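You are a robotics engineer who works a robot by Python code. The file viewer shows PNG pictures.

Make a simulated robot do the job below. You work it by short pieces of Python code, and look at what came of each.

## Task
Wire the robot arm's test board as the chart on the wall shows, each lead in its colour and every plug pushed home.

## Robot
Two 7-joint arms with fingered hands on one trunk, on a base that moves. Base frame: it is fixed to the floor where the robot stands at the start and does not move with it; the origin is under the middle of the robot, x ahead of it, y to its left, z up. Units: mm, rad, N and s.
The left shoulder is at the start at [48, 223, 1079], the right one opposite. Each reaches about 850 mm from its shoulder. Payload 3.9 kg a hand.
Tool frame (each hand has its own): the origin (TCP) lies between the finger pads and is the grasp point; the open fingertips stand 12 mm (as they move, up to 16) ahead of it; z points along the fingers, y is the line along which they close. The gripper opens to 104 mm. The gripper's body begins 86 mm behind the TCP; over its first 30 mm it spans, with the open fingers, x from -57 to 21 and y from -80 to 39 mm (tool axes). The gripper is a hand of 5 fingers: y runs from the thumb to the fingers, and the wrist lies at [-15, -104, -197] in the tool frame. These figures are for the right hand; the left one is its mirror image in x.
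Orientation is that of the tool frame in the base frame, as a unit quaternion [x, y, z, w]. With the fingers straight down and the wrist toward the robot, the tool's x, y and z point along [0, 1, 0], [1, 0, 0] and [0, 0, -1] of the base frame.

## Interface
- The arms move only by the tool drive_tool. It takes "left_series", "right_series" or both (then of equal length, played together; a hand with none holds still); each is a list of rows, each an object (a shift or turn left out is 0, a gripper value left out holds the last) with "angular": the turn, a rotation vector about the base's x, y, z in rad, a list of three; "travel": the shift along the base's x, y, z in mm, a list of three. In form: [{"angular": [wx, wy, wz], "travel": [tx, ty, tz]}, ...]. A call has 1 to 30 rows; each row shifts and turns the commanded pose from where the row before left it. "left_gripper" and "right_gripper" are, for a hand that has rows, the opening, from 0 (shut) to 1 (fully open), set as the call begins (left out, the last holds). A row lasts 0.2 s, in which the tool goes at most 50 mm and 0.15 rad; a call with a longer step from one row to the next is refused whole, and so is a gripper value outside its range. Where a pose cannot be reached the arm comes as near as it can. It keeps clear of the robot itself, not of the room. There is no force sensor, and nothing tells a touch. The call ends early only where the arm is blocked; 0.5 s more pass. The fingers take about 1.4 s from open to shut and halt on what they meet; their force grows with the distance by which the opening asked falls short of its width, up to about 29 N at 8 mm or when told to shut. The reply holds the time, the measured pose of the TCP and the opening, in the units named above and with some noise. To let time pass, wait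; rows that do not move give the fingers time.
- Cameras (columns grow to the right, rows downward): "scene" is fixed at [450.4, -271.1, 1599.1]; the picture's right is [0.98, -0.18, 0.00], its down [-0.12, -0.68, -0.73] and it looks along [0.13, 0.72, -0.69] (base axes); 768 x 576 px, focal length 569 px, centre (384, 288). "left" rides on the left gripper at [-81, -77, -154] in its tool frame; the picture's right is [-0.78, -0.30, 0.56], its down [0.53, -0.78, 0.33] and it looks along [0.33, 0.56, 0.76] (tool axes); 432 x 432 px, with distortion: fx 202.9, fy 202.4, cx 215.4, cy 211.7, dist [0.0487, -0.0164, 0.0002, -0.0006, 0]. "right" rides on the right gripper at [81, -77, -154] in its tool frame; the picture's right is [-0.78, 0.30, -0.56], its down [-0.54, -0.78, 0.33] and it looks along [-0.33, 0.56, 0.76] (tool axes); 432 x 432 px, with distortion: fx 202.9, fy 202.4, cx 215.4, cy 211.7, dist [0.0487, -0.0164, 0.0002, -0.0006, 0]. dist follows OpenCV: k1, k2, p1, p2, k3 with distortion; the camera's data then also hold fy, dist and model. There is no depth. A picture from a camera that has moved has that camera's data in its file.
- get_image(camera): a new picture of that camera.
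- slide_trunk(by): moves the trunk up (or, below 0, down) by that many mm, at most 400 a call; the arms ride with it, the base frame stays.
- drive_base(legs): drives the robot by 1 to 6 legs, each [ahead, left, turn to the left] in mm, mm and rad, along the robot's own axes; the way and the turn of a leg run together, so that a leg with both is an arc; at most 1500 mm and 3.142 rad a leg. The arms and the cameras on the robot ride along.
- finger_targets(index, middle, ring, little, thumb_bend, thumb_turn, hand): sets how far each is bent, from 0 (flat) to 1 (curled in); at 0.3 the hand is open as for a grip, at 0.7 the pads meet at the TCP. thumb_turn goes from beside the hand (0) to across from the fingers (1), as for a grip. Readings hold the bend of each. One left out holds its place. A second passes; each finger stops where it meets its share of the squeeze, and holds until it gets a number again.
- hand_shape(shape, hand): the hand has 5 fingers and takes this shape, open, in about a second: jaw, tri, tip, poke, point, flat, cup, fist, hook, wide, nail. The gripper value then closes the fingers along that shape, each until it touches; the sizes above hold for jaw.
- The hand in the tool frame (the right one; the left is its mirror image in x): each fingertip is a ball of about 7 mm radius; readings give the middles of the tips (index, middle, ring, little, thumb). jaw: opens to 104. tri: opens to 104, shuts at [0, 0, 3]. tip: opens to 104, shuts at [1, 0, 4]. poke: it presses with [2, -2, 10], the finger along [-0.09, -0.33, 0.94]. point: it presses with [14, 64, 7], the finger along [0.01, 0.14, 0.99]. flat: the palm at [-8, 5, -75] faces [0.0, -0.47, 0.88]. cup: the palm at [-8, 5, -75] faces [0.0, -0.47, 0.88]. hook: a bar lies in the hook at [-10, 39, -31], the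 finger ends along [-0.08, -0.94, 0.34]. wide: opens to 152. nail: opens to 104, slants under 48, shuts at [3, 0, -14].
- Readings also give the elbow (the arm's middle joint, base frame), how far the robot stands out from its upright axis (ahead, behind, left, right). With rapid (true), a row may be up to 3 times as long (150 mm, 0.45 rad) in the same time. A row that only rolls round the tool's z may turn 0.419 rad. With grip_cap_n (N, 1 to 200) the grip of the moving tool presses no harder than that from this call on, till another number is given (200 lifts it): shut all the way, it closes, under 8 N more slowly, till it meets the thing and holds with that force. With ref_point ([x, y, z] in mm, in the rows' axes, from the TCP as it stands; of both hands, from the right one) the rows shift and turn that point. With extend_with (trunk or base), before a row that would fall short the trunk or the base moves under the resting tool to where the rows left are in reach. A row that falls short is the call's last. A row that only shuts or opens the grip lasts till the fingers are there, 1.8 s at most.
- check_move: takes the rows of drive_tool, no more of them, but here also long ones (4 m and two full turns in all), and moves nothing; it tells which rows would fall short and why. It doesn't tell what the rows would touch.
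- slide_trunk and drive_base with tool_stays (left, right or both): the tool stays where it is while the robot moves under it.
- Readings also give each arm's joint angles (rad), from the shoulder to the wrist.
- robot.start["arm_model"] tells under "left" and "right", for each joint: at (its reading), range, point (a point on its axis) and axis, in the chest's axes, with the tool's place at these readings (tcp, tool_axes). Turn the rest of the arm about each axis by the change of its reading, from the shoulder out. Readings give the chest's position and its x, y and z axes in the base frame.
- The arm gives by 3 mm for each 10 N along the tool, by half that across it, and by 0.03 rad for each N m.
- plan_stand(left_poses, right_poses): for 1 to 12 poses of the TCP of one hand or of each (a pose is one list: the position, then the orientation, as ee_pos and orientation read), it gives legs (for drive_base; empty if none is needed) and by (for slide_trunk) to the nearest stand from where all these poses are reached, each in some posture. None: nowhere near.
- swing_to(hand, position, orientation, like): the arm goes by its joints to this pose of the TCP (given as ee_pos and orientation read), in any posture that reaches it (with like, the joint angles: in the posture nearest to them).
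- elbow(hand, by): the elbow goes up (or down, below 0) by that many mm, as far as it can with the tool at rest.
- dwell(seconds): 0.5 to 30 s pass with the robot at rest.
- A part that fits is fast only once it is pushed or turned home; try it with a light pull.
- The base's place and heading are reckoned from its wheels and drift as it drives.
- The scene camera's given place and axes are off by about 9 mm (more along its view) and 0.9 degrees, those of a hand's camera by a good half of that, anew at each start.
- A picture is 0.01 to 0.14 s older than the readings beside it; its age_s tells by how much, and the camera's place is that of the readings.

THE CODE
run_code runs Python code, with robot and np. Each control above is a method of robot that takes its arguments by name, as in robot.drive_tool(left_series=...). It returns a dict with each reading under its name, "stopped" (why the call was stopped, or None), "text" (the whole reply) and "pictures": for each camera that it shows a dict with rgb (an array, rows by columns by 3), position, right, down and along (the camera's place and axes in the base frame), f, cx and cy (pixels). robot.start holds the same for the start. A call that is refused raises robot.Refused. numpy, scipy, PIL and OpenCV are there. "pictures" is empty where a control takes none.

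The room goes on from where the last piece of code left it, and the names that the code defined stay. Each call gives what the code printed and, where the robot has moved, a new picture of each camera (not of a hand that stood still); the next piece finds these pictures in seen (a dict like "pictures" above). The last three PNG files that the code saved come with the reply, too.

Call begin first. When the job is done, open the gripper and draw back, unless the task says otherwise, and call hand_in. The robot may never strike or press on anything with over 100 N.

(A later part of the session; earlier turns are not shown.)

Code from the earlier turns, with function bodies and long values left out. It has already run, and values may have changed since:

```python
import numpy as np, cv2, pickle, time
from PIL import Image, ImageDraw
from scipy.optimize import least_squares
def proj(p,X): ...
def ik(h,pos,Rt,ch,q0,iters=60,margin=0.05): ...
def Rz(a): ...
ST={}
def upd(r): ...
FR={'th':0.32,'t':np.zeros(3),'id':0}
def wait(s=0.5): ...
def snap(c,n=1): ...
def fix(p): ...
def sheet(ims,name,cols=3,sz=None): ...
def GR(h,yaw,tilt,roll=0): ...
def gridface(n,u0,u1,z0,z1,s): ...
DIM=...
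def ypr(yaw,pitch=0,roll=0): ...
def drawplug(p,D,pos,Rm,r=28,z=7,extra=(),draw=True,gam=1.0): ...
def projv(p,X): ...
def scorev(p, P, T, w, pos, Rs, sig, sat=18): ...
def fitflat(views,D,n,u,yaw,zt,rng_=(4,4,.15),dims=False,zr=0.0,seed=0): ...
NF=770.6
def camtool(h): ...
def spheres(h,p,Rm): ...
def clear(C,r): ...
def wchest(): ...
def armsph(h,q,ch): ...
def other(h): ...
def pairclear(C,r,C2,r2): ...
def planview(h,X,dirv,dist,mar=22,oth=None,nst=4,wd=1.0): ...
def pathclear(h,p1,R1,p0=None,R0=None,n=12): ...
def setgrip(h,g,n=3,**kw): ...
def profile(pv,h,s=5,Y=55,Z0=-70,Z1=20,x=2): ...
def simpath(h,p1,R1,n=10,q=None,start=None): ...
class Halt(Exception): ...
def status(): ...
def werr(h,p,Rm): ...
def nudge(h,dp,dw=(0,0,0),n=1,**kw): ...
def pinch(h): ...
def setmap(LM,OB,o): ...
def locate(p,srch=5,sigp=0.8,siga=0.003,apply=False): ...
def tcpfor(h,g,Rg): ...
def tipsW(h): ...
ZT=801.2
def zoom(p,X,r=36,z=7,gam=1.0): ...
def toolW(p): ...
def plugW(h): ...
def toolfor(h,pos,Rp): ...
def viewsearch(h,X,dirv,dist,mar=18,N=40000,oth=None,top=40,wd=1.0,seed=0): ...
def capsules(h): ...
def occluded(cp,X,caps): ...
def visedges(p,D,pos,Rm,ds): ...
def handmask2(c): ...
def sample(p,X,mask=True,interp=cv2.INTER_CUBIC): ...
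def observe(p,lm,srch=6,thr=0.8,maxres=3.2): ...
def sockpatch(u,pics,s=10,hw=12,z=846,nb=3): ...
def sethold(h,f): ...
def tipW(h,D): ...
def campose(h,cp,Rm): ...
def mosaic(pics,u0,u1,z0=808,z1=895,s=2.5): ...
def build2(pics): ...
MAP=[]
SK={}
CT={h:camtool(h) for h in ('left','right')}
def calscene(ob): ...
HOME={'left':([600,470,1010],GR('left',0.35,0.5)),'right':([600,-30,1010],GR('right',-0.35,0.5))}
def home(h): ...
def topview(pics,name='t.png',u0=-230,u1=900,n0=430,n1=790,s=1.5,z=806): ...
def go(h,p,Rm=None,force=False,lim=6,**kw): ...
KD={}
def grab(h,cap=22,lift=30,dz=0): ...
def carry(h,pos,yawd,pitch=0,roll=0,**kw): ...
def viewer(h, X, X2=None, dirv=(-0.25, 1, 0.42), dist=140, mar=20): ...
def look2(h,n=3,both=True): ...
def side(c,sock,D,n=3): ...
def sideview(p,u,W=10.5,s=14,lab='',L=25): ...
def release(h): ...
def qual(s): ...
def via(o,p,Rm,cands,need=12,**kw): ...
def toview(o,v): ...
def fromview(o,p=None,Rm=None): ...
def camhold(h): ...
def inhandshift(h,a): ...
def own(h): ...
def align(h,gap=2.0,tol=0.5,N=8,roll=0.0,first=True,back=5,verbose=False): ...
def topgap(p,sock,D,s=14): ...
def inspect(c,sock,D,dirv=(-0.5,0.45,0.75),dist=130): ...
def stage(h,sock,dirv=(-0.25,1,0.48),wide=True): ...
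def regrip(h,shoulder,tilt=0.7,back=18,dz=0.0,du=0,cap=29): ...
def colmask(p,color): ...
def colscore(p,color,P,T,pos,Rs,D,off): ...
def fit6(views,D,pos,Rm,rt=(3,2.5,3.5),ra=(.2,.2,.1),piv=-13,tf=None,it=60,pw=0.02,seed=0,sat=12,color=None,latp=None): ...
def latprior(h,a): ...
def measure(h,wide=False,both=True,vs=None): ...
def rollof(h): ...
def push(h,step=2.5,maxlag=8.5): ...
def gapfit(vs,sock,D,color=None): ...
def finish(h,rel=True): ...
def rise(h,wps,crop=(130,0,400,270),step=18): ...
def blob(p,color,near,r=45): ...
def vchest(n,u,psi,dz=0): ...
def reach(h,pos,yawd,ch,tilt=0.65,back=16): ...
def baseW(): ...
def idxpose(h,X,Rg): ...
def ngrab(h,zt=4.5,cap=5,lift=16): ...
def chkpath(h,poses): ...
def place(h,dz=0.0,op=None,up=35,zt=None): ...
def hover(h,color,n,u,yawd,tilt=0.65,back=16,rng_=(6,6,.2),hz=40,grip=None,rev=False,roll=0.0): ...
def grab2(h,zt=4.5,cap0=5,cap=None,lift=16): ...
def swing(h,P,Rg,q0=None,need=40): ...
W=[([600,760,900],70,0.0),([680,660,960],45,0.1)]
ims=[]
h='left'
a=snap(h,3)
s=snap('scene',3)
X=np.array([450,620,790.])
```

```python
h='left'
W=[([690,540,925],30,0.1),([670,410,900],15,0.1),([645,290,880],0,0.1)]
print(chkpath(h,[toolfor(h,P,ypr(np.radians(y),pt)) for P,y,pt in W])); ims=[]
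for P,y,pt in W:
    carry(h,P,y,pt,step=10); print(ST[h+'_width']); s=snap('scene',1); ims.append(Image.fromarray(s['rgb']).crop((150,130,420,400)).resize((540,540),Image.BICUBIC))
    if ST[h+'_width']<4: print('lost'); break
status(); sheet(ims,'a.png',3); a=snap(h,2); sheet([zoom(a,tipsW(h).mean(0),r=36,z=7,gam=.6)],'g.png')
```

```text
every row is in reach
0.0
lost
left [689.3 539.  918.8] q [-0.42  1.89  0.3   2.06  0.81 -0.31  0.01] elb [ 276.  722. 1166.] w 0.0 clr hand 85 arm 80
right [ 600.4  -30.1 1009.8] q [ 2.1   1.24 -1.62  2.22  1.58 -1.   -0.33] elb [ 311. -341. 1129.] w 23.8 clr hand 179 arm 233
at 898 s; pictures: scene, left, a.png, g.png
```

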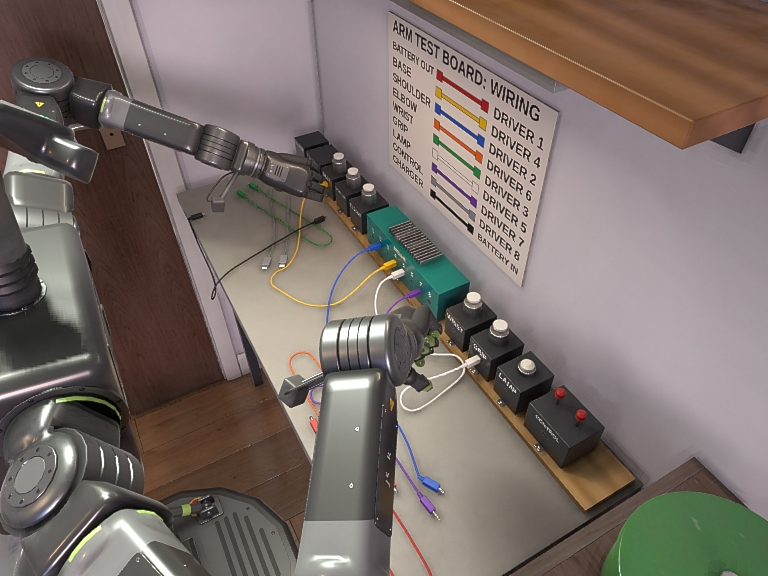

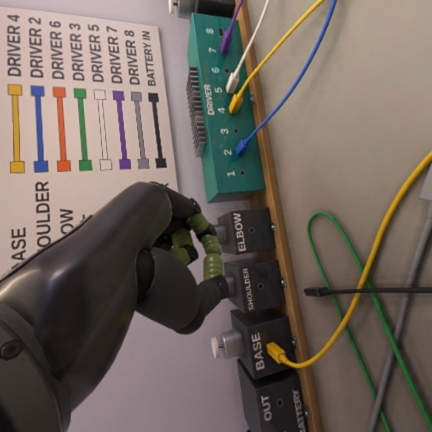

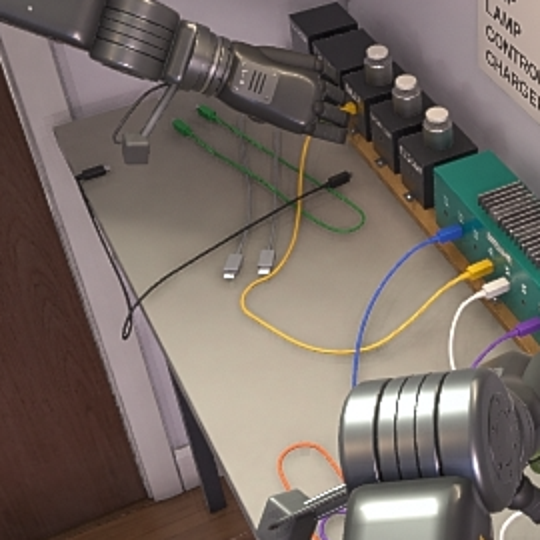

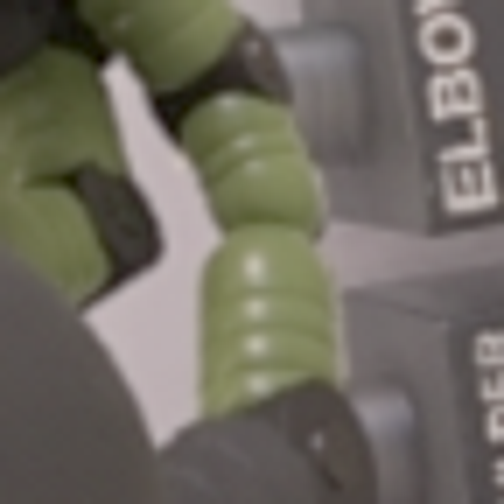

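```python
h='left'; a=snap(h,3); s=snap('scene',3); D=DIM['usbc']; topview([s,a],u0=450,u1=880,n0=420,n1=770,s=2.2)
f1=fitflat([a],D,718,572,np.radians(0),ZT,(14,14,.4),zr=1.5); f2=fitflat([s],D,483,750,np.radians(10),ZT,(8,8,.4))
for f in (f1,f2): print(f['pos'].round(1),np.degrees(f['yaw']).round(1),f['score'])
sheet([drawplug(a,D,f1['pos'],f1['R'],r=30,z=8,gam=.6),drawplug(s,D,f2['pos'],f2['R'],r=20,z=12,gam=.6)],'g.png')
for st in [(190,430,.5),(150,450,.8),(120,450,1.0),(150,400,1.0),(150,500,1.2),(100,500,1.3),(150,420,1.3)]:
    ch=vchest(*st); print(st)
    for nm,P,yw in (('chg',SK['charger'],0),('bin',SK['batin'],0),('b1',[718,572,804],0),('b2',[483,750,804],10),('b2x',[540,800,804],70)):
        print('   ',nm,reach('right',P,yw,ch,tilt=.72,back=12))
```

```text
[719.  583.1 805.5] 15.7 0.15571153722604114
[482.5 754.9 804.4] 4.7 0.20285349990114498
(190, 430, 0.5)
    chg ([1.73, -0.02, -1.87, 1.06, 0.87, -0.74, 0.22], (139, 44))
    bin ([1.77, 0.21, -1.89, 1.4, 0.75, -0.8, 0.37], (133, 49))
    b1 ([1.79, 0.72, -2.06, 2.12, 0.34, -0.94, 0.66], (139, 49))
    b2 ([1.76, -0.12, -1.98, 1.95, 0.5, -1.32, 0.92], (152, 56))
    b2x ([2.07, -0.03, -2.45, 1.57, 0.93, 0.33, -0.04], (105, 49))
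(150, 450, 0.8)
    chg ([1.81, 0.51, -1.95, 1.43, 0.74, -0.8, 0.41], (133, 43))
    bin ([1.85, 0.71, -2.0, 1.69, 0.65, -0.83, 0.47], (131, 49))
    b1 ([1.89, 1.27, -2.21, 2.28, 0.26, -0.89, 0.6], (149, 49))
    b2 ([1.78, 0.28, -2.06, 2.22, 0.42, -1.45, 1.03], (153, 56))
    b2x ([2.07, 0.53, -2.45, 1.84, 0.65, 0.16, 0.02], (107, 49))
(120, 450, 1.0)
    chg ([1.86, 0.83, -2.02, 1.56, 0.7, -0.8, 0.43], (134, 43))
    bin ([1.92, 1.03, -2.08, 1.79, 0.62, -0.82, 0.45], (132, 49))
    b1 ([0.87, 1.66, -1.22, 2.31, 0.24, -0.79, 0.53], (152, 49))
    b2 ([1.81, 0.57, -2.14, 2.35, 0.36, -1.49, 1.07], (154, 56))
    b2x ([2.08, 0.92, -2.44, 1.94, -0.32, 0.14, 0.84], (132, 49))
(150, 400, 1.0)
    chg ([1.83, 0.67, -1.99, 1.45, 0.73, -0.84, 0.46], (130, 43))
    bin ([1.89, 0.87, -2.04, 1.72, 0.64, -0.88, 0.52], (116, 49))
    b1 ([1.94, 1.43, -2.27, 2.32, 0.24, -0.98, 0.62], (131, 49))
    b2 ([1.8, 0.4, -2.08, 2.19, 0.46, -1.48, 1.07], (155, 56))
    b2x ([2.07, 0.71, -2.45, 1.86, 0.44, 0.08, 0.23], (117, 49))
(150, 500, 1.2)
    chg ([2.01, 1.3, -2.15, 1.98, 0.55, -0.95, 0.51], (98, 43))
    bin ([0.97, 1.55, -1.07, 2.15, 0.52, -0.97, 0.37], (112, 49))
    b1 None
    b2 None
    b2x ([1.27, 1.54, -1.56, 2.28, 1.47, -0.35, -1.21], (111, 49))
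(100, 500, 1.3)
    chg ([2.08, 1.52, -2.18, 1.9, 0.61, -0.85, 0.31], (128, 43))
    bin ([1.02, 1.75, -1.2, 2.05, 0.56, -0.75, 0.38], (139, 49))
    b1 ([1.64, 2.4, -2.01, 2.35, 0.39, -0.48, 0.12], (150, 49))
    b2 None
    b2x ([0.88, 1.75, -1.25, 2.19, 2.24, -0.28, -1.97], (149, 49))
(150, 420, 1.3)
    chg ([1.99, 1.22, -2.13, 1.82, 0.6, -0.95, 0.53], (98, 43))
    bin ([1.28, 1.47, -1.35, 2.02, 0.54, -1.03, 0.37], (97, 49))
    b1 None
    b2 None
    b2x ([1.3, 1.45, -1.53, 2.15, 1.41, -0.37, -1.07], (97, 49))
at 898 s; pictures: t.png, g.png
```

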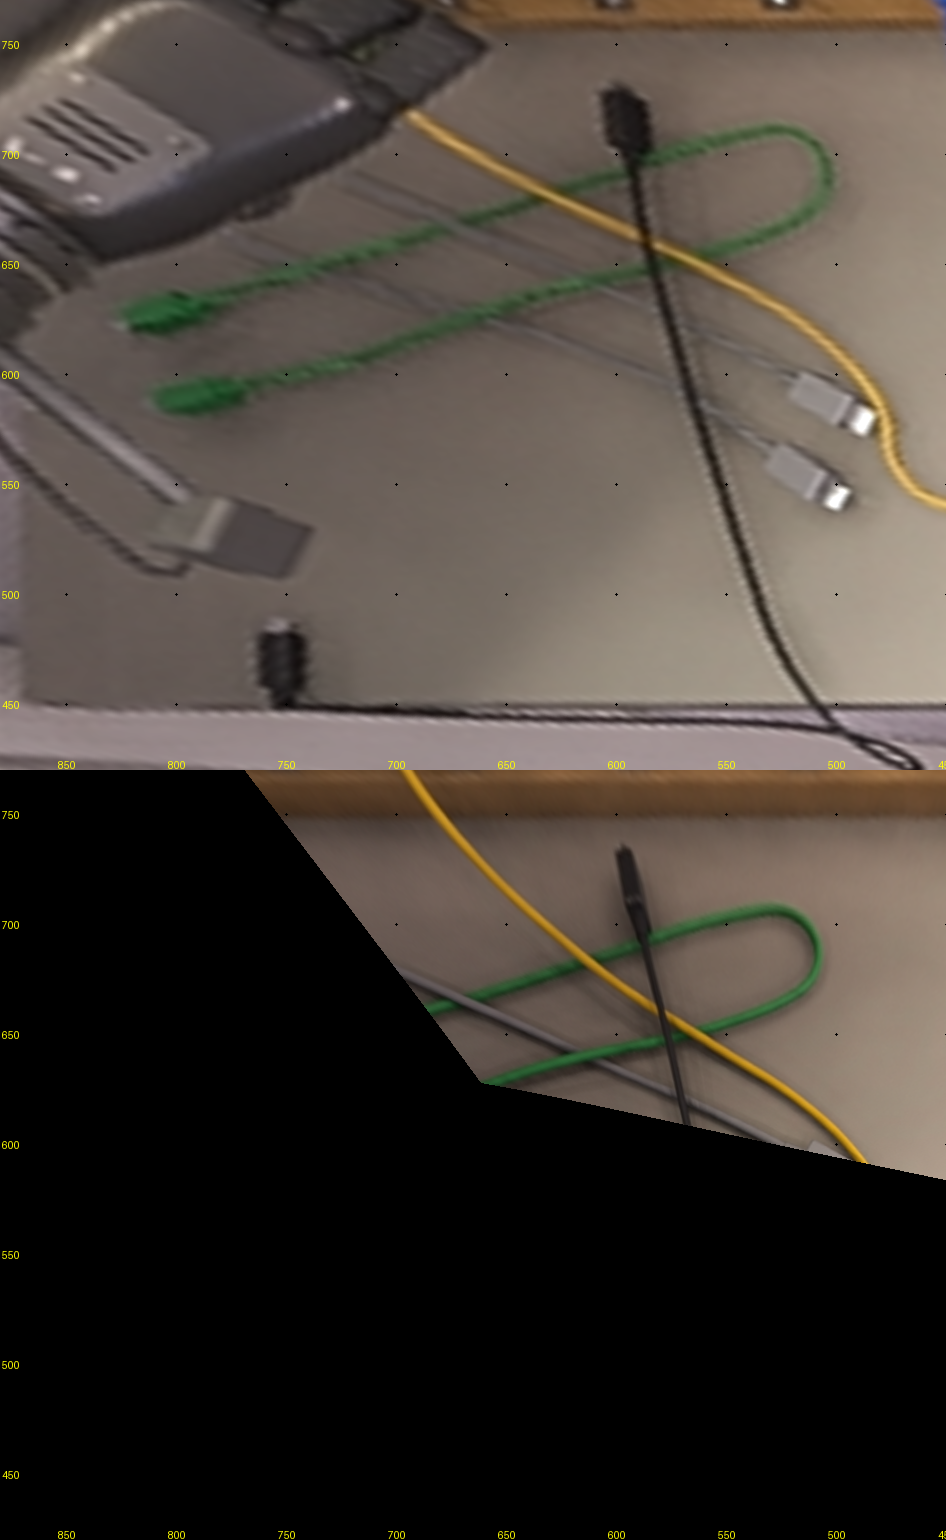

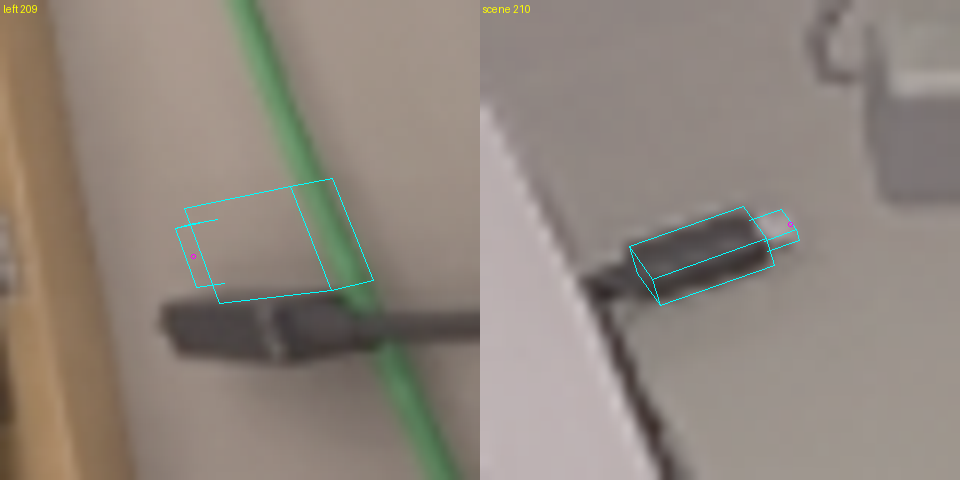

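```python
h='left'
setgrip(h,0.22,4); go(h,[640,620,1010],GR(h,np.radians(45),0.6))
try: swing(h,[600,680,1050],GR(h,np.radians(65),0.6),q0=[1.0,1.5,-1.1,2.2,0.6,-1.2,0.5],need=35)
except Exception as e: print(e)
status()
h='right'
for P,yw,tl in (([520,300,1000],100,0.9),([520,250,1000],120,0.9),([560,200,1000],130,0.7)):
    Rg=GR(h,np.radians(yw),tl); print(P,yw,chkpath(h,[(np.array(P,float),Rg)])[:150],simpath(h,P,Rg),(Rg@CT[h][0][2]).round(2))
```

```text
swing [ 1.29  1.62 -0.69  2.01  1.3  -1.28 -0.23] 2.364518597190256e-05 [160.  46. 512.]
left [ 599.   679.8 1049.4] q [ 1.1   1.63 -0.49  2.01  1.32 -1.28 -0.22] elb [ 207.  737. 1097.] w 22.4 clr hand 171 arm 45
right [ 600.1  -29.8 1010. ] q [ 2.11  1.24 -1.62  2.22  1.59 -1.01 -0.33] elb [ 312. -341. 1128.] w 23.8 clr hand 179 arm 233
[520, 300, 1000] 100 every row is in reach {'hand': 149, 'tips': 189, 'arm': 109, 'pair': 260, 'err': 0.0, 'q': array([ 1.658,  0.228, -1.333,  1.446,  2.503, -1.464, -2.374])} [-0.69  0.7  -0.21]
[520, 250, 1000] 120 every row is in reach {'hand': 128, 'tips': 189, 'arm': 113, 'pair': 312, 'err': 0.001, 'q': array([ 1.692,  0.177, -1.372,  1.268,  2.581, -1.846, -2.635])} [-0.88  0.42 -0.21]
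[560, 200, 1000] 130 every row is in reach {'hand': 107, 'tips': 187, 'arm': 124, 'pair': 356, 'err': 0.033, 'q': array([ 2.01 ,  0.118, -1.84 ,  1.11 ,  2.728, -1.987, -2.982])} [-0.91  0.22 -0.36]
at 903 s; pictures: scene, left
```

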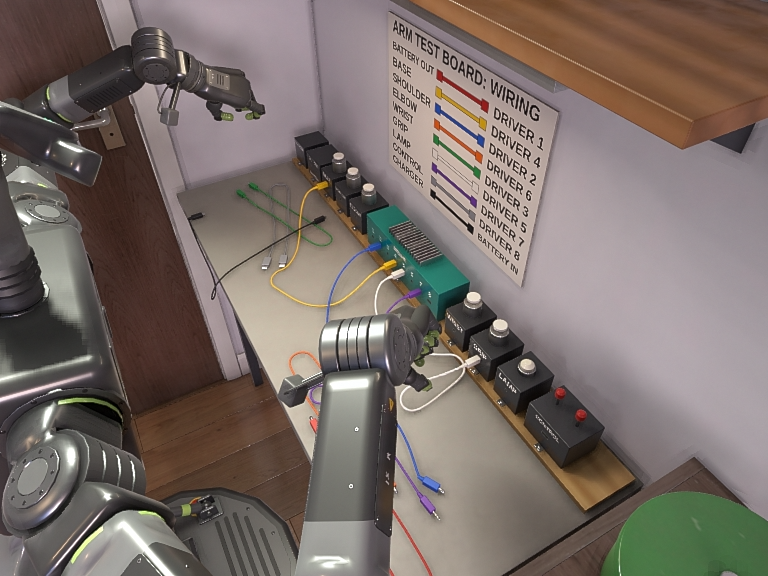

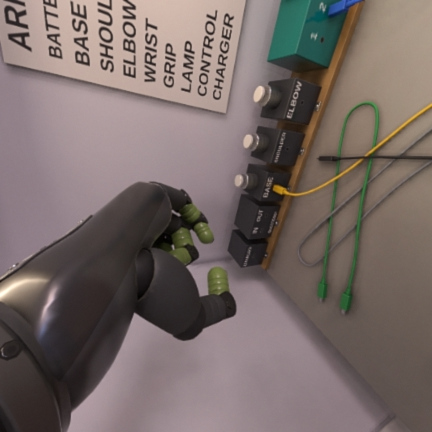

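```python
h='right'
go(h,[520,300,1000],GR(h,np.radians(100),0.8)); wait(0.6); a=snap(h,2)
im=Image.fromarray(a['rgb']).resize((1080,1080),Image.BICUBIC); d=ImageDraw.Draw(im)
for n in (-600,-400,-200,0,200):
    for u in (500,700,900):
        for z,c in ((0,(255,255,0)),(1100,(0,255,255))):
            uv=proj(a,np.array([n,u,z],float))*2.5; d.ellipse([uv[0]-3,uv[1]-3,uv[0]+3,uv[1]+3],fill=c); d.text((uv[0]+4,uv[1]),'%d,%d'%(n,u),fill=c)
im.save('a.png'); status()
```

```text
left [ 601.3  680.5 1050.4] q [ 1.1   1.63 -0.49  2.01  1.31 -1.29 -0.22] elb [ 207.  739. 1096.] w 22.4 clr hand 171 arm 44
right [520.3 300.3 998.3] q [ 1.69  0.2  -1.33  1.43  2.47 -1.51 -2.29] elb [ 524.  -85. 1081.] w 23.8 clr hand 136 arm 166
at 908 s; pictures: scene, right, a.png
```

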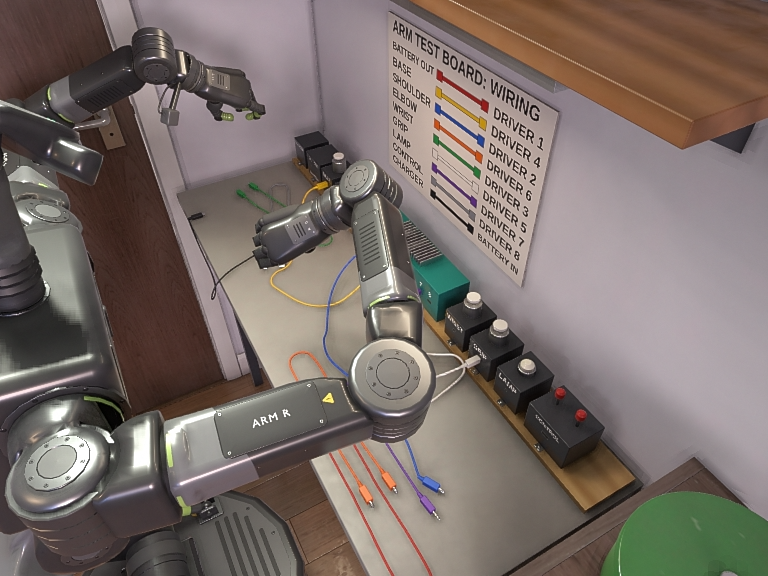

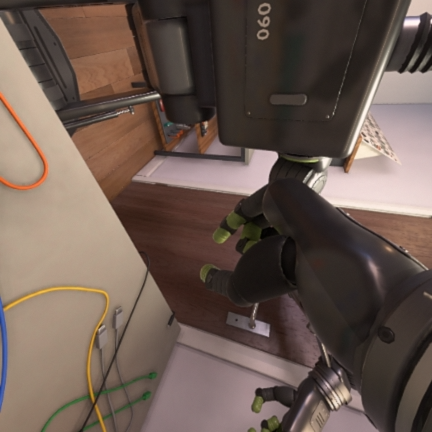

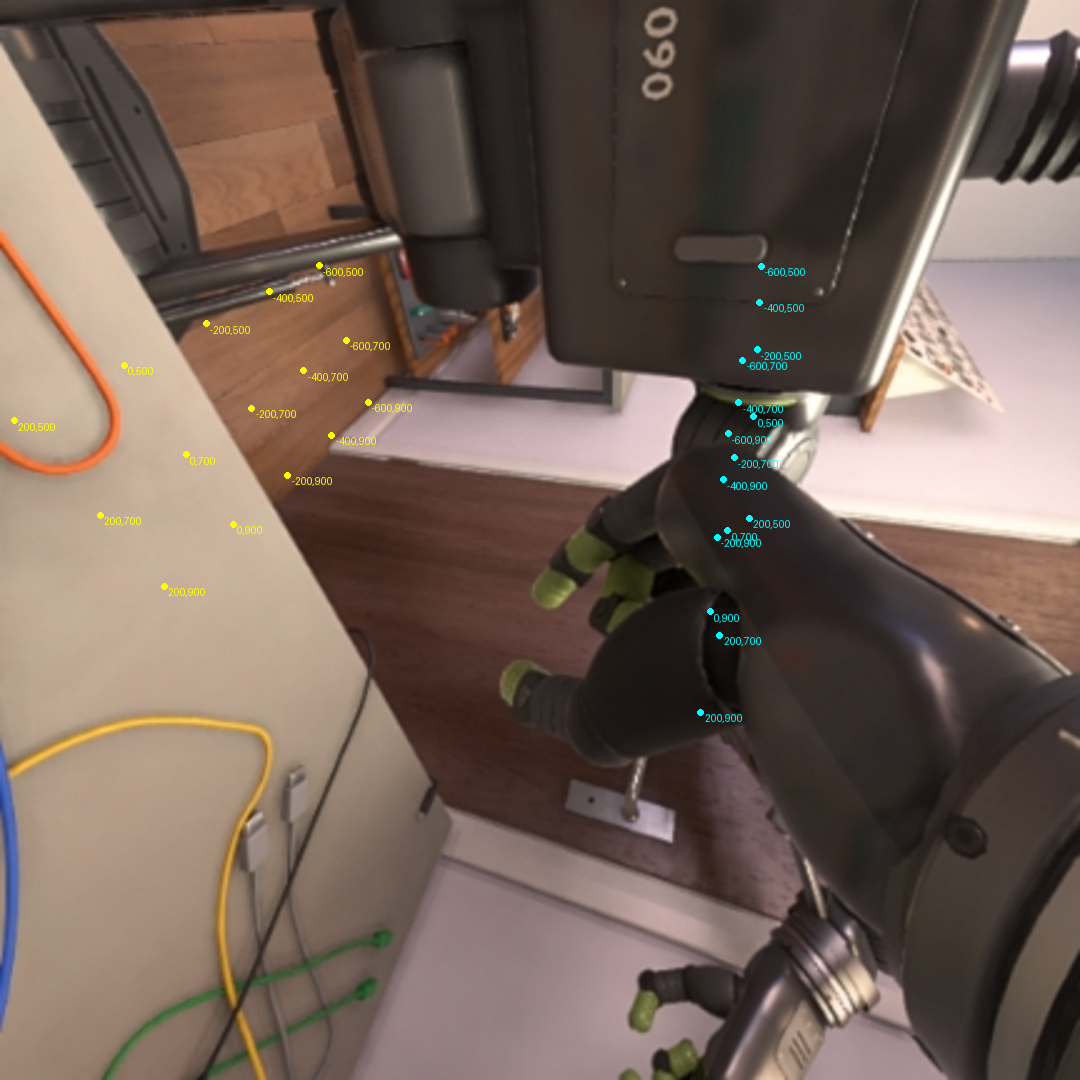

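```python
go('right',[600,-60,1010],HOME['right'][1]); go('right',[590,-130,1010])
go('left',[660,480,1020],GR('left',np.radians(10),0.5)); go('left',[570,260,1020],GR('left',np.radians(-45),0.5)); status(); print(baseW(),ST['stands out'])
def simbase(n,u,psi):
    b=baseW(); out=[]; ch=wchest()
    for t in np.linspace(0,1,9):
        A=Rz((psi-b[2])*t); o=np.array([b[0]+(n-b[0])*t,b[1]+(u-b[1])*t,0]); c2=(A@(ch[0]-[b[0],b[1],0])+o,A@ch[1]); m=[]
        for h in ('left','right'):
            C,r,_,_=armsph(h,ST[h+'_joint angles'],c2); m.append(round(clear(C,r).min()))
        out.append(m)
    return out
print(simbase(153,188,0.9)); print(simbase(150,370,0.9))
```

```text
left [ 570.1  259.9 1020.6] q [ 1.36  0.61 -0.68  1.88  1.93 -1.63 -1.22] elb [ 470.  583. 1000.] w 22.4 clr hand 103 arm 130
right [ 590.9 -131.8 1009.4] q [ 2.01  1.49 -1.49  2.12  1.8  -1.09 -0.74] elb [ 238. -361. 1095.] w 23.5 clr hand 140 arm 234
[152.874 188.289  -0.003] [484.0, 415.0, 477.0, 616.0]
[[103, 140], [118, 154], [138, 129], [118, 112], [103, 101], [93, 89], [90, 70], [102, 84], [130, 92]]
[[103, 140], [118, 154], [96, 130], [50, 112], [12, 101], [-21, 95], [-46, 93], [-34, 92], [-22, 92]]
at 918 s; pictures: scene, right, left
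```

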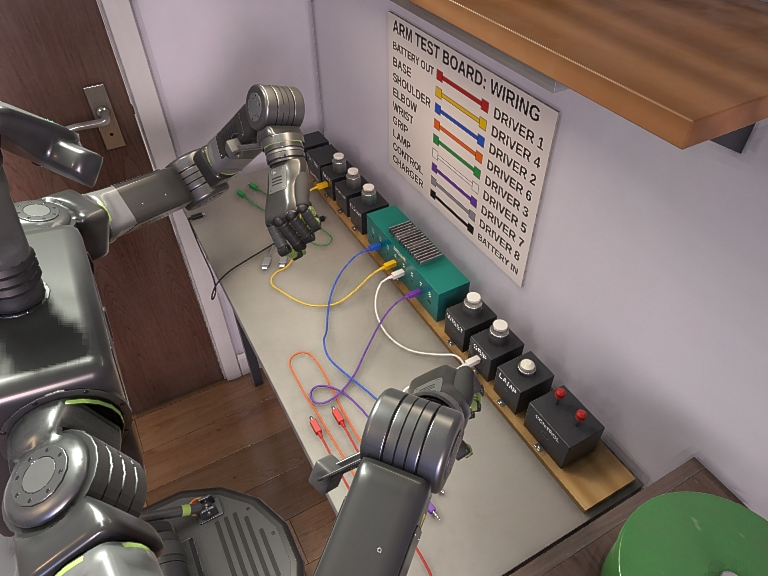

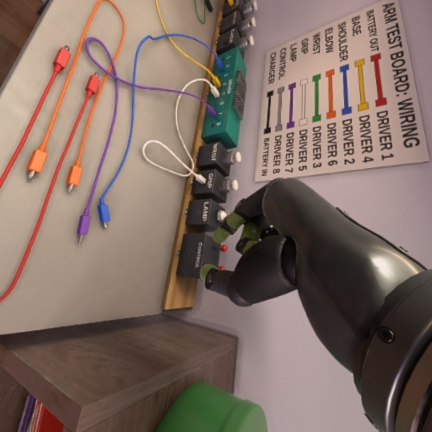

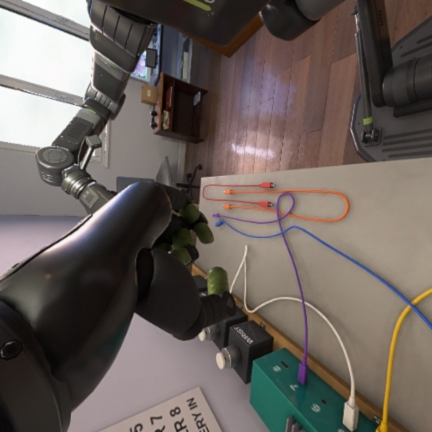

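```python
src='''
def refit(pics,srchs=(22,8,5),dz=True):
    for srch in srchs:
        obs=[]
        for p in pics:
            p['fr']=dict(FR); fix(p)
            for l in MAP:
                o=observe(p,l,srch,thr=0.85 if srch>10 else 0.8)
                if o: obs.append((p,l['X'],o[0]))
        if len(obs)<4: print('few',len(obs)); return False
        c=np.array([770,450,0.])
        def f(x):
            A=Rz(x[0]*.002); return np.concatenate([proj(p,A.T@(X-c-[x[1],x[2],x[3]])+c)-uv for p,X,uv in obs]+[[x[3]*0.5,x[0]*0.02]])
        o=least_squares(f,np.zeros(4),loss='cauchy',f_scale=0.5 if srch<10 else 1.5); x=o.x; A=Rz(x[0]*.002)
        FR['t']=A@(FR['t']-c)+c+[x[1],x[2],0]; FR['th']-=x[0]*.002
        e=np.linalg.norm(f(x)[:-2].reshape(-1,2),axis=1); print('srch',srch,'n',len(obs),'dth %.4f'%(x[0]*.002),x[1:].round(1),'res %.2f'%np.median(e),'bad',int((e>1).sum()))
    for p in pics: p['fr']=dict(FR); fix(p)
    print(FR,baseW()); return True
'''
open('h25.py','w').write(src); exec(src)
r=upd(robot.drive_base(legs=[[0,0,0.9]])); wait(0.6); status(); print(baseW())
a=snap('right',2); b=snap('left',2); refit([a,b]); print(simbase(150,370,0.9))
```

```text
left [ 350.7  562.9 1020.6] q [ 1.36  0.61 -0.68  1.89  1.93 -1.63 -1.22] elb [ 28. 682. 999.] w 22.4 clr hand 170 arm 132
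right [ 673.5  340.5 1010.1] q [ 2.01  1.49 -1.49  2.12  1.8  -1.09 -0.74] elb [ 638.  -81. 1094.] w 23.5 clr hand 92 arm 129
[152.442 189.18    0.91 ]
srch 22 n 16 dth -0.0151 [ 4.5 -8.9  0.4] res 0.15 bad 0
srch 8 n 24 dth 0.0007 [-0.   0.   0.4] res 0.18 bad 0
srch 5 n 24 dth -0.0000 [0.  0.  0.4] res 0.18 bad 0
{'th': np.float64(0.34848804262836824), 't': array([-1.913,  2.326,  0.   ]), 'id': 0} [153.254 189.277   0.896]
[[129, 92], [107, 92], [86, 92], [64, 92], [43, 92], [23, 92], [4, 92], [-11, 92], [-21, 92]]
at 921 s; pictures: scene, right, left
```

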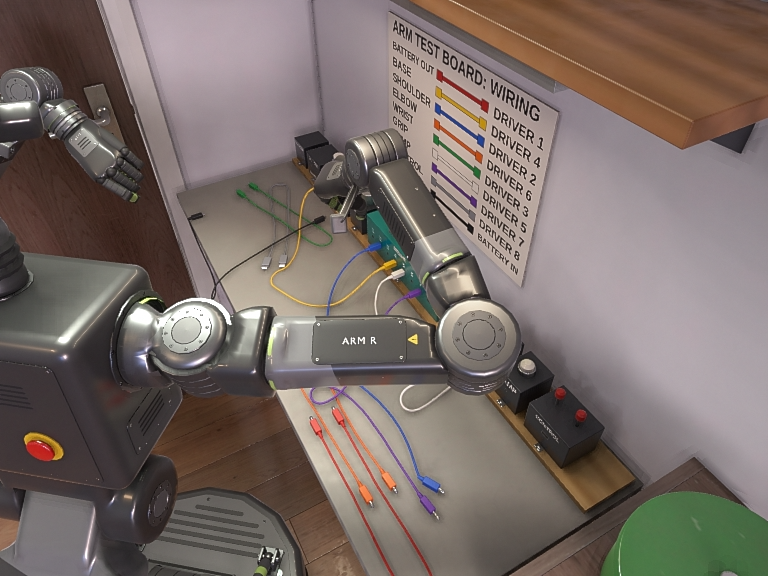

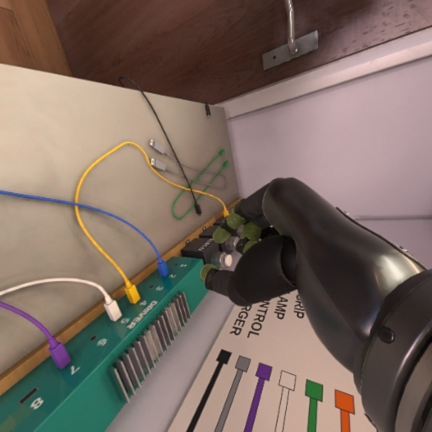

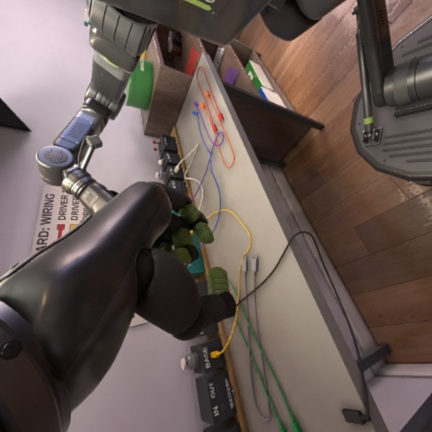

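```python
h='left'; P=np.array([430,470,1330.]); Rg=GR(h,np.radians(20),0.95)
print(chkpath(h,[(P,Rg)]),simpath(h,P,Rg))
go(h,P,Rg); status(); print(simbase(150,370,0.9))
ch=vchest(150,370,.9,16); q,e=ik('right',np.array([470,755,810.]),GR('right',0.1,0.72),ch,[1.8,.3,-2,2.2,.4,-1.4,1.]); C,r,_,_=armsph('right',q,ch); C2,r2,_,_=armsph('left',ST['left_joint angles'],ch); print(q,e,pairclear(C,r,C2,r2).min())
```

```text
every row is in reach {'hand': 192, 'tips': 230, 'arm': 111, 'pair': 270, 'err': 0.0, 'q': array([ 2.055,  0.275, -0.63 ,  1.582,  1.736, -1.492, -0.867])}
left [ 430.3  470.6 1330.4] q [ 2.06  0.26 -0.62  1.57  1.73 -1.5  -0.86] elb [ 139.  642. 1206.] w 22.4 clr hand 229 arm 170
right [ 676.4  333.  1010.2] q [ 2.01  1.49 -1.49  2.12  1.8  -1.09 -0.73] elb [ 637.  -87. 1091.] w 23.5 clr hand 93 arm 123
[[170, 93], [150, 93], [131, 93], [112, 93], [94, 93], [78, 93], [63, 93], [44, 93], [22, 93]]
[ 1.729  0.207 -2.005  1.935  0.504 -1.427  1.003] 0.0003153690144092118 230.22573435339257
at 924 s; pictures: scene, left
```

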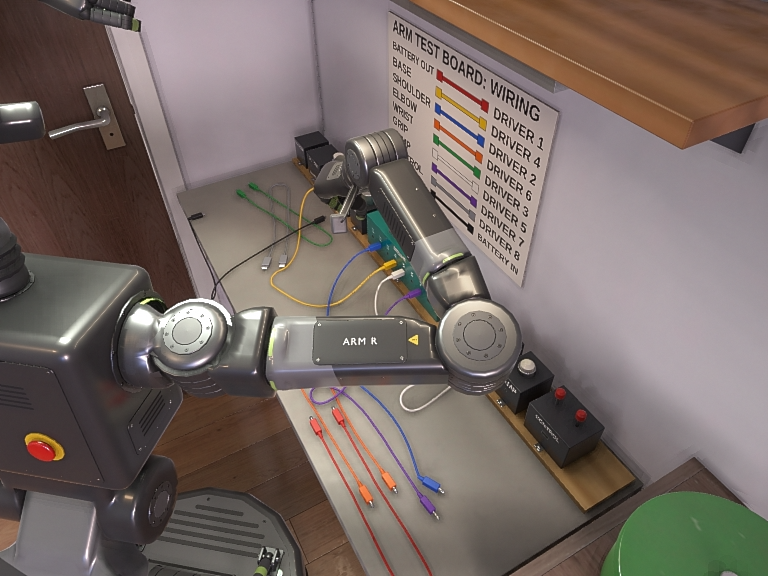

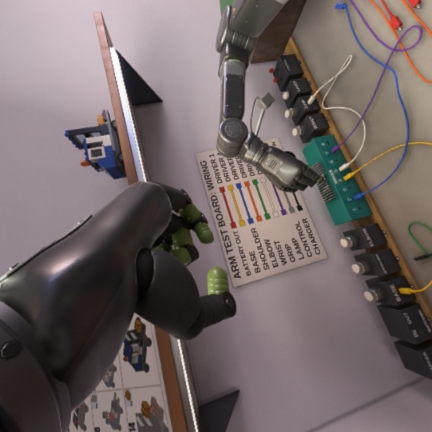

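```python
st=(150,345,1.0); ch=vchest(*st,16); print(simbase(*st))
for nm,P,yw in (('chg',SK['charger'],0),('bin',SK['batin'],0),('b1',[730,595,804],15),('b2',[483,755,804],5),('out',SK['batout'],0)):
    print('   ',nm,reach('right',P,yw,ch,tilt=.75,back=12))
def driveto(n,u,psi):
    b=baseW(); d=Rz(-b[2])@[n-b[0],u-b[1],0]; legs=[]
    if np.hypot(d[0],d[1])>3: legs.append([float(d[0]),float(d[1]),0.0])
    if abs(psi-b[2])>0.01: legs.append([0.,0.,float(psi-b[2])])
    r=upd(robot.drive_base(legs=legs)); wait(0.6); print(legs,r['stopped'],baseW()); return r
upd(robot.drive_base(legs=[[0,0,float(1.0-baseW()[2])]])); wait(0.5); print(simbase(*st))
if min(simbase(*st)[-1])>35:
    driveto(*st); a=snap('right',2); b=snap('left',2); refit([a,b]); status()
```

```text
[[170, 93], [153, 93], [137, 93], [122, 93], [108, 93], [95, 93], [83, 93], [69, 93], [50, 93]]
    chg ([1.76, 0.48, -1.98, 1.19, 0.75, -0.78, 0.42], (137, 43))
    bin ([1.82, 0.7, -2.02, 1.51, 0.63, -0.85, 0.54], (130, 50))
    b1 ([1.85, 1.27, -2.2, 2.1, 0.24, -0.68, 0.52], (117, 44))
    b2 ([1.76, 0.24, -2.06, 1.91, 0.52, -1.45, 1.06], (154, 56))
    out ([1.84, 0.8, -2.04, 1.65, 0.58, -0.88, 0.57], (120, 50))
[[181, 92], [164, 92], [148, 92], [132, 92], [117, 92], [102, 92], [89, 92], [71, 92], [51, 92]]
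[[129.2250111312053, 86.78713586789459, 0.0]] None [149.228 345.12    1.002]
srch 22 n 18 dth -0.0067 [ 0.  -2.1 -0.1] res 0.13 bad 0
srch 8 n 24 dth 0.0003 [-0. -0. -0.] res 0.16 bad 0
srch 5 n 24 dth -0.0000 [ 0.  0. -0.] res 0.16 bad 0
{'th': np.float64(0.3548565184812021), 't': array([-4.744,  5.12 ,  0.   ]), 'id': 0} [148.578 346.945   0.995]
left [ 398.4  654.3 1329.9] q [ 2.06  0.26 -0.63  1.57  1.73 -1.5  -0.86] elb [  86.  793. 1203.] w 22.4 clr hand 175 arm 49
right [ 656.2  542.2 1009.6] q [ 2.01  1.49 -1.49  2.12  1.8  -1.09 -0.73] elb [ 661.  122. 1093.] w 23.5 clr hand 92 arm 130
at 929 s; pictures: scene, right, left
```

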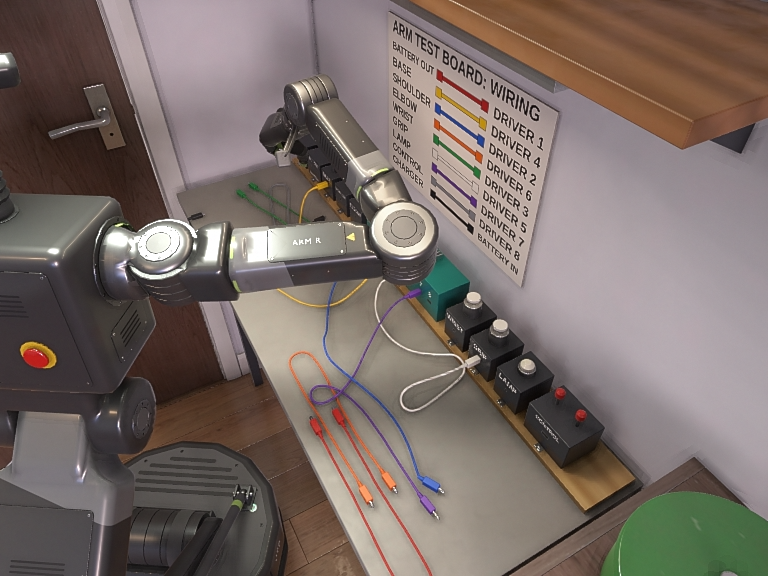

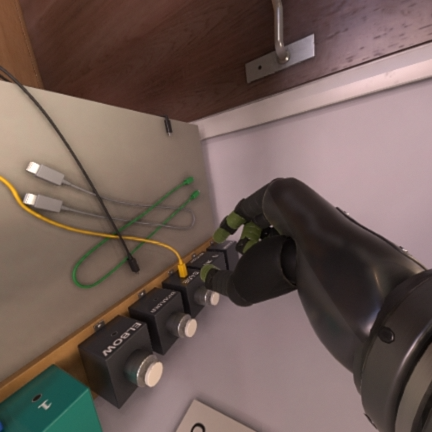

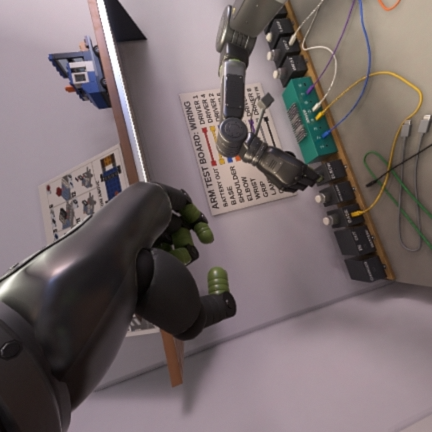

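```python
h='right'
upd(robot.hand_shape(shape='nail',hand=h)); setgrip(h,0.13,8); print(ST['right_fingertips'],ST['right_width'])
Rg=GR(h,0,0.75); ims=[]
go(h,[670,700,960],GR(h,0.3,0.7))
def faceview(p,sock,s=16,hw=16,hh=12):
    S=SK[sock]; im,ok=sample(p,gridface(NF,S[1]-hw,S[1]+hw,S[2]-hh,S[2]+hh,s),mask=False); im=im.astype(float); im=(im-im.min())/(np.percentile(im,97)-im.min()+1e-6)
    im=Image.fromarray((255*np.clip(im,0,1)**.8).astype(np.uint8)); d=ImageDraw.Draw(im); x,y=hw*s,hh*s
    for a in ([x,0,x,y-5*s],[x,y+5*s,x,2*y],[0,y,x-9*s,y],[x+9*s,y,2*x,y]): d.line(a,fill=(255,255,0))
    d.text((3,3),'%s %s %d'%(sock,p['cam'],p['id']),fill=(255,255,0)); return im
for sock in ('batin','charger'):
    P=tcpfor(h,SK[sock]+[-38,0,22],Rg); print(chkpath(h,[(P,Rg)])[:200],simpath(h,P,Rg)); go(h,P,Rg,step=20); wait(0.6)
    a=snap(h,4); print(locate(a,apply=True)); ims+=[faceview(a,'batin'),faceview(a,'charger')]
sheet(ims,'g.png',2); status(); print(SK['batin'],SK['charger'])
```

```text
[[2.7, 14.3, -14.6], [-8.4, -4.1, -48.5], [-25.0, -6.9, -56.0], [-36.5, -8.6, -62.0], [2.1, -14.3, -15.3]] 14.0
every row is in reach {'hand': 29, 'tips': 15, 'arm': 108, 'pair': 234, 'err': 0.0, 'q': array([ 1.713,  0.742, -1.737,  1.589,  0.628, -1.019,  0.367])}
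{'n': 6, 'e0': 2.98, 'e1': 0.04, 'dp': array([-0.13 , -1.332, -0.483]), 'dw': array([-2.654,  1.72 , -2.904])}
every row is in reach {'hand': 20, 'tips': 15, 'arm': 126, 'pair': 317, 'err': 0.001, 'q': array([ 1.679,  0.527, -1.729,  1.272,  0.683, -0.935,  0.297])}
{'n': 8, 'e0': 1.68, 'e1': 0.12, 'dp': array([-0.115, -0.848, -0.215]), 'dw': array([ 0.884,  0.385, -1.459])}
left [ 396.7  654.1 1330.5] q [ 2.07  0.26 -0.62  1.57  1.73 -1.5  -0.86] elb [  88.  793. 1206.] w 22.4 clr hand 172 arm 45
right [744.2 830.8 858.7] q [ 1.67  0.54 -1.71  1.28  0.68 -0.94  0.29] elb [ 649.  426. 1062.] w 14.0 clr hand 22 arm 134
[770.6   764.227 846.256] [770.6   833.536 846.225]
at 941 s; pictures: scene, right, g.png
```

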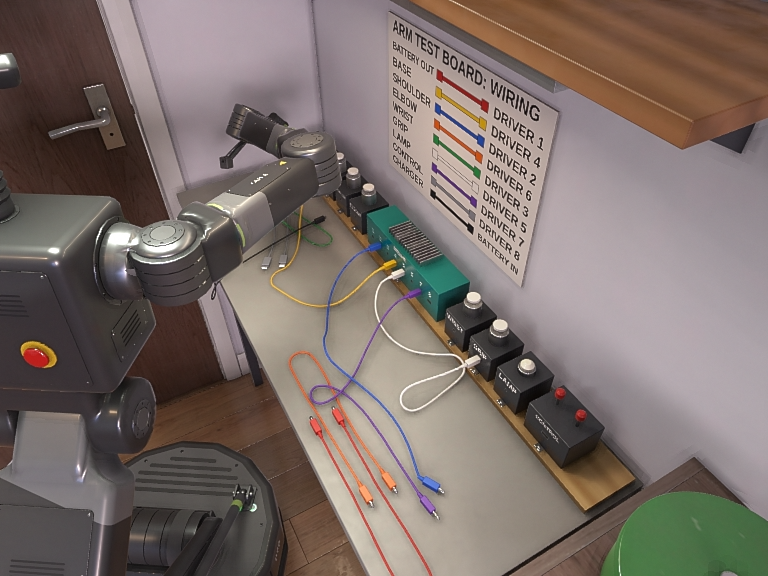

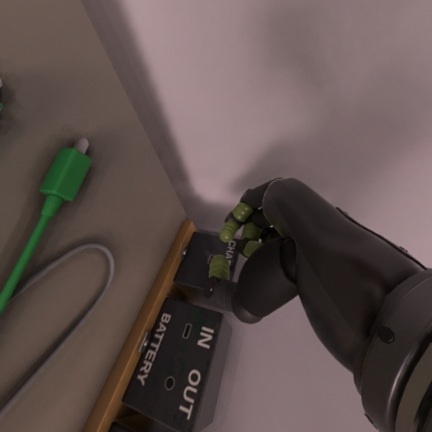

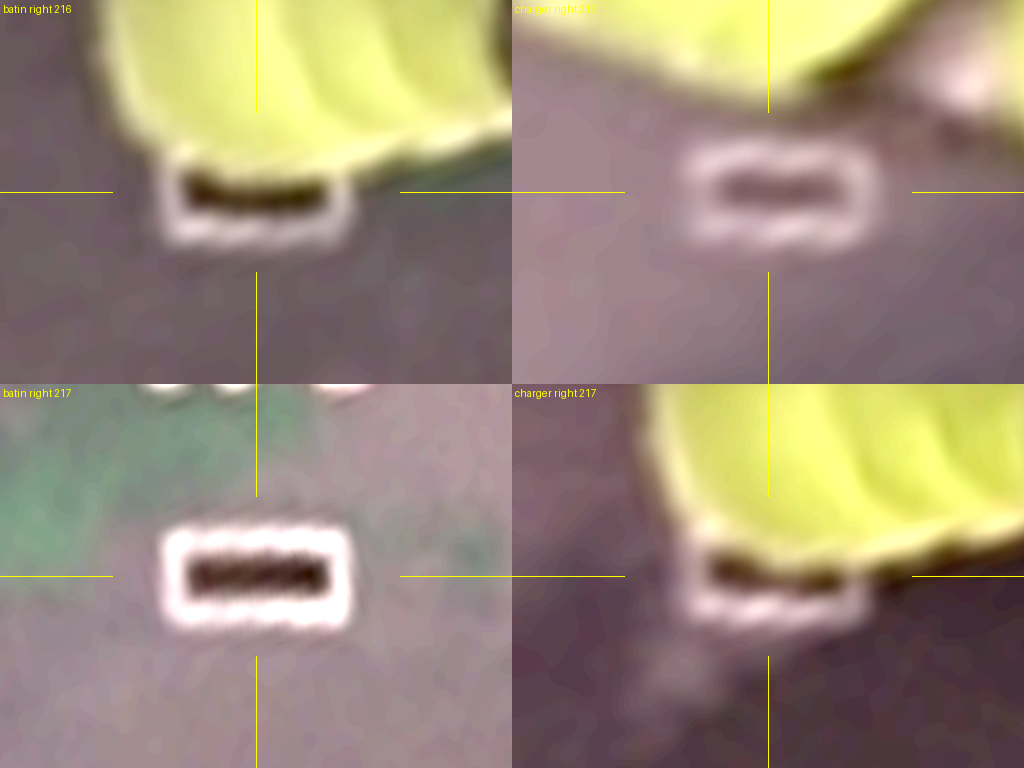

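```python
SK['charger'][1]-=0.55
h='right'; Rg=GR(h,np.radians(5),0.75,0.06)
go(h,[700,800,900],step=20)
P=[(tcpfor(h,[560,770,920],Rg),Rg),(tcpfor(h,[470,754,840],Rg),Rg),(tcpfor(h,[470,754,805],Rg),Rg)]; print(chkpath(h,P))
go(h,*P[0]); status()
im=hover(h,'black',482.5,755,5,tilt=0.75,back=12,hz=35,grip=0.22,rng_=(7,7,.3),roll=0.06); sheet([im],'g.png'); status()
```

```text
every row is in reach
left [ 396.7  654.4 1330.5] q [ 2.06  0.26 -0.63  1.57  1.73 -1.5  -0.86] elb [  88.  793. 1206.] w 22.4 clr hand 173 arm 46
right [570.8 770.9 910.3] q [ 1.75  0.57 -1.69  1.93  0.57 -1.38  0.61] elb [ 653.  419. 1089.] w 14.0 clr hand 88 arm 146
seen [481.9 755.1 804.4] -0.8 score 0.37
left [ 395.8  654.8 1330.7] q [ 2.06  0.26 -0.63  1.57  1.73 -1.5  -0.86] elb [  87.  794. 1206.] w 22.4 clr hand 174 arm 47
right [480.9 756.4 835.3] q [ 1.61  0.37 -1.79  1.99  0.4  -1.56  0.84] elb [ 616.  470. 1047.] w 22.4 clr hand 35 arm 139
at 948 s; pictures: scene, right, g.png
```

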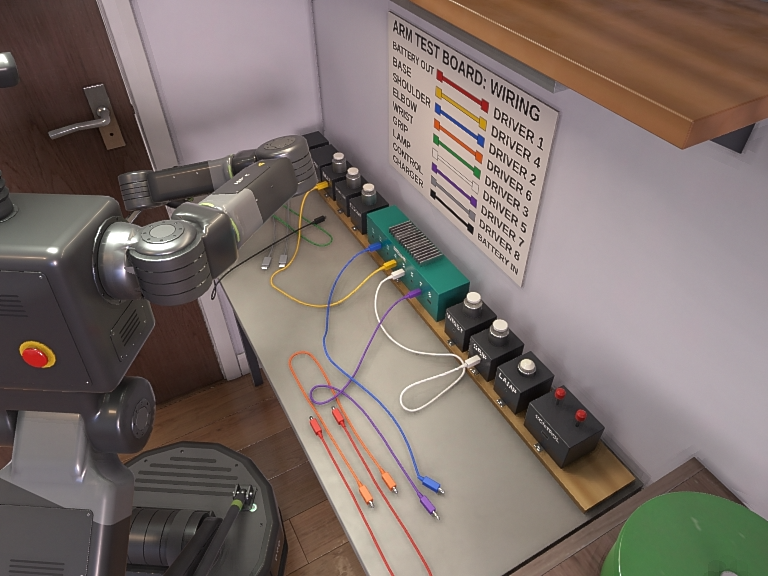

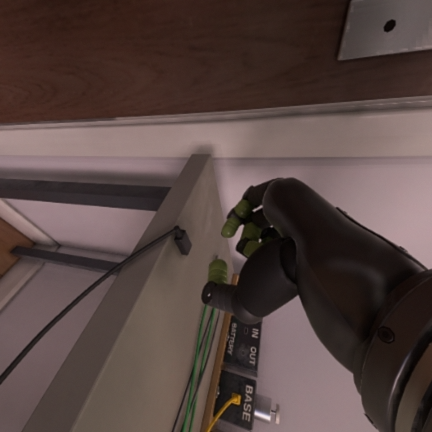

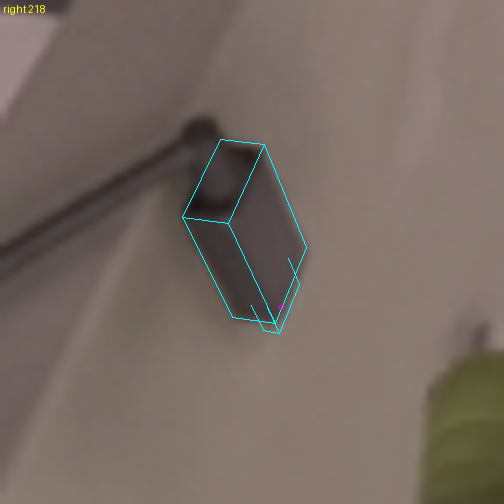

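```python
h='right'
ims=grab2(h,zt=3.0,cap0=4,lift=0)
nudge(h,[30,6,-0.5],n=8); print('slid',ST[h+'_width'],tipsW(h).round(1).tolist()); a=snap(h,2); ims.append(drawplug(a,KD[h]['D'],*plugW(h),r=36,z=7,gam=.7))
setgrip(h,0.0,3,grip_cap_n=10); print('10N',ST[h+'_width'],tipsW(h).round(1).tolist())
nudge(h,[4,0,11],n=3); print('lift',ST[h+'_width'],tipsW(h).round(1).tolist())
setgrip(h,0.0,4,grip_cap_n=24); print('24N',ST[h+'_width'],ST[h+'_fingertips'][0],ST[h+'_fingertips'][4]); a=snap(h,2); ims.append(drawplug(a,KD[h]['D'],*plugW(h),r=36,z=7,gam=.7))
wait(3); print('later',ST[h+'_width'],ST[h+'_fingertips'][0],ST[h+'_fingertips'][4]); a=snap(h,2); ims.append(drawplug(a,KD[h]['D'],*plugW(h),r=36,z=7,gam=.7))
sheet(ims,'g.png',2); status()
```

```text
z [[813.2, 812.1], [811.7, 810.6], [810.0, 808.9], [808.9, 807.7], [808.4, 808.2]] tips [[470.6, 775.2, 808.4], [469.6, 737.2, 808.2]] want [469.9 755.3 804.4]
closed 9.1 [[467.8, 767.2, 807.5], [468.1, 742.7, 808.6]]
slid 9.7 [[497.1, 771.9, 806.7], [497.4, 747.4, 807.9]]
10N 9.4 [[499.2, 771.7, 808.5], [497.7, 747.5, 807.8]]
lift 8.9 [[502.8, 773.3, 814.5], [502.8, 749.7, 815.0]]
24N 7.6 [4.3, 10.2, -13.0] [1.8, -12.8, -15.2]
later 7.6 [4.3, 10.2, -13.0] [1.8, -12.8, -15.2]
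left [ 395.8  654.8 1330.8] q [ 2.07  0.26 -0.63  1.57  1.73 -1.5  -0.86] elb [  91.  793. 1205.] w 22.4 clr hand 173 arm 46
right [515.6 762.4 806.4] q [ 1.58  0.39 -1.82  1.88  0.38 -1.53  0.89] elb [ 618.  463. 1033.] w 7.6 clr hand 5 arm 127
at 962 s; pictures: scene, right, g.png
```

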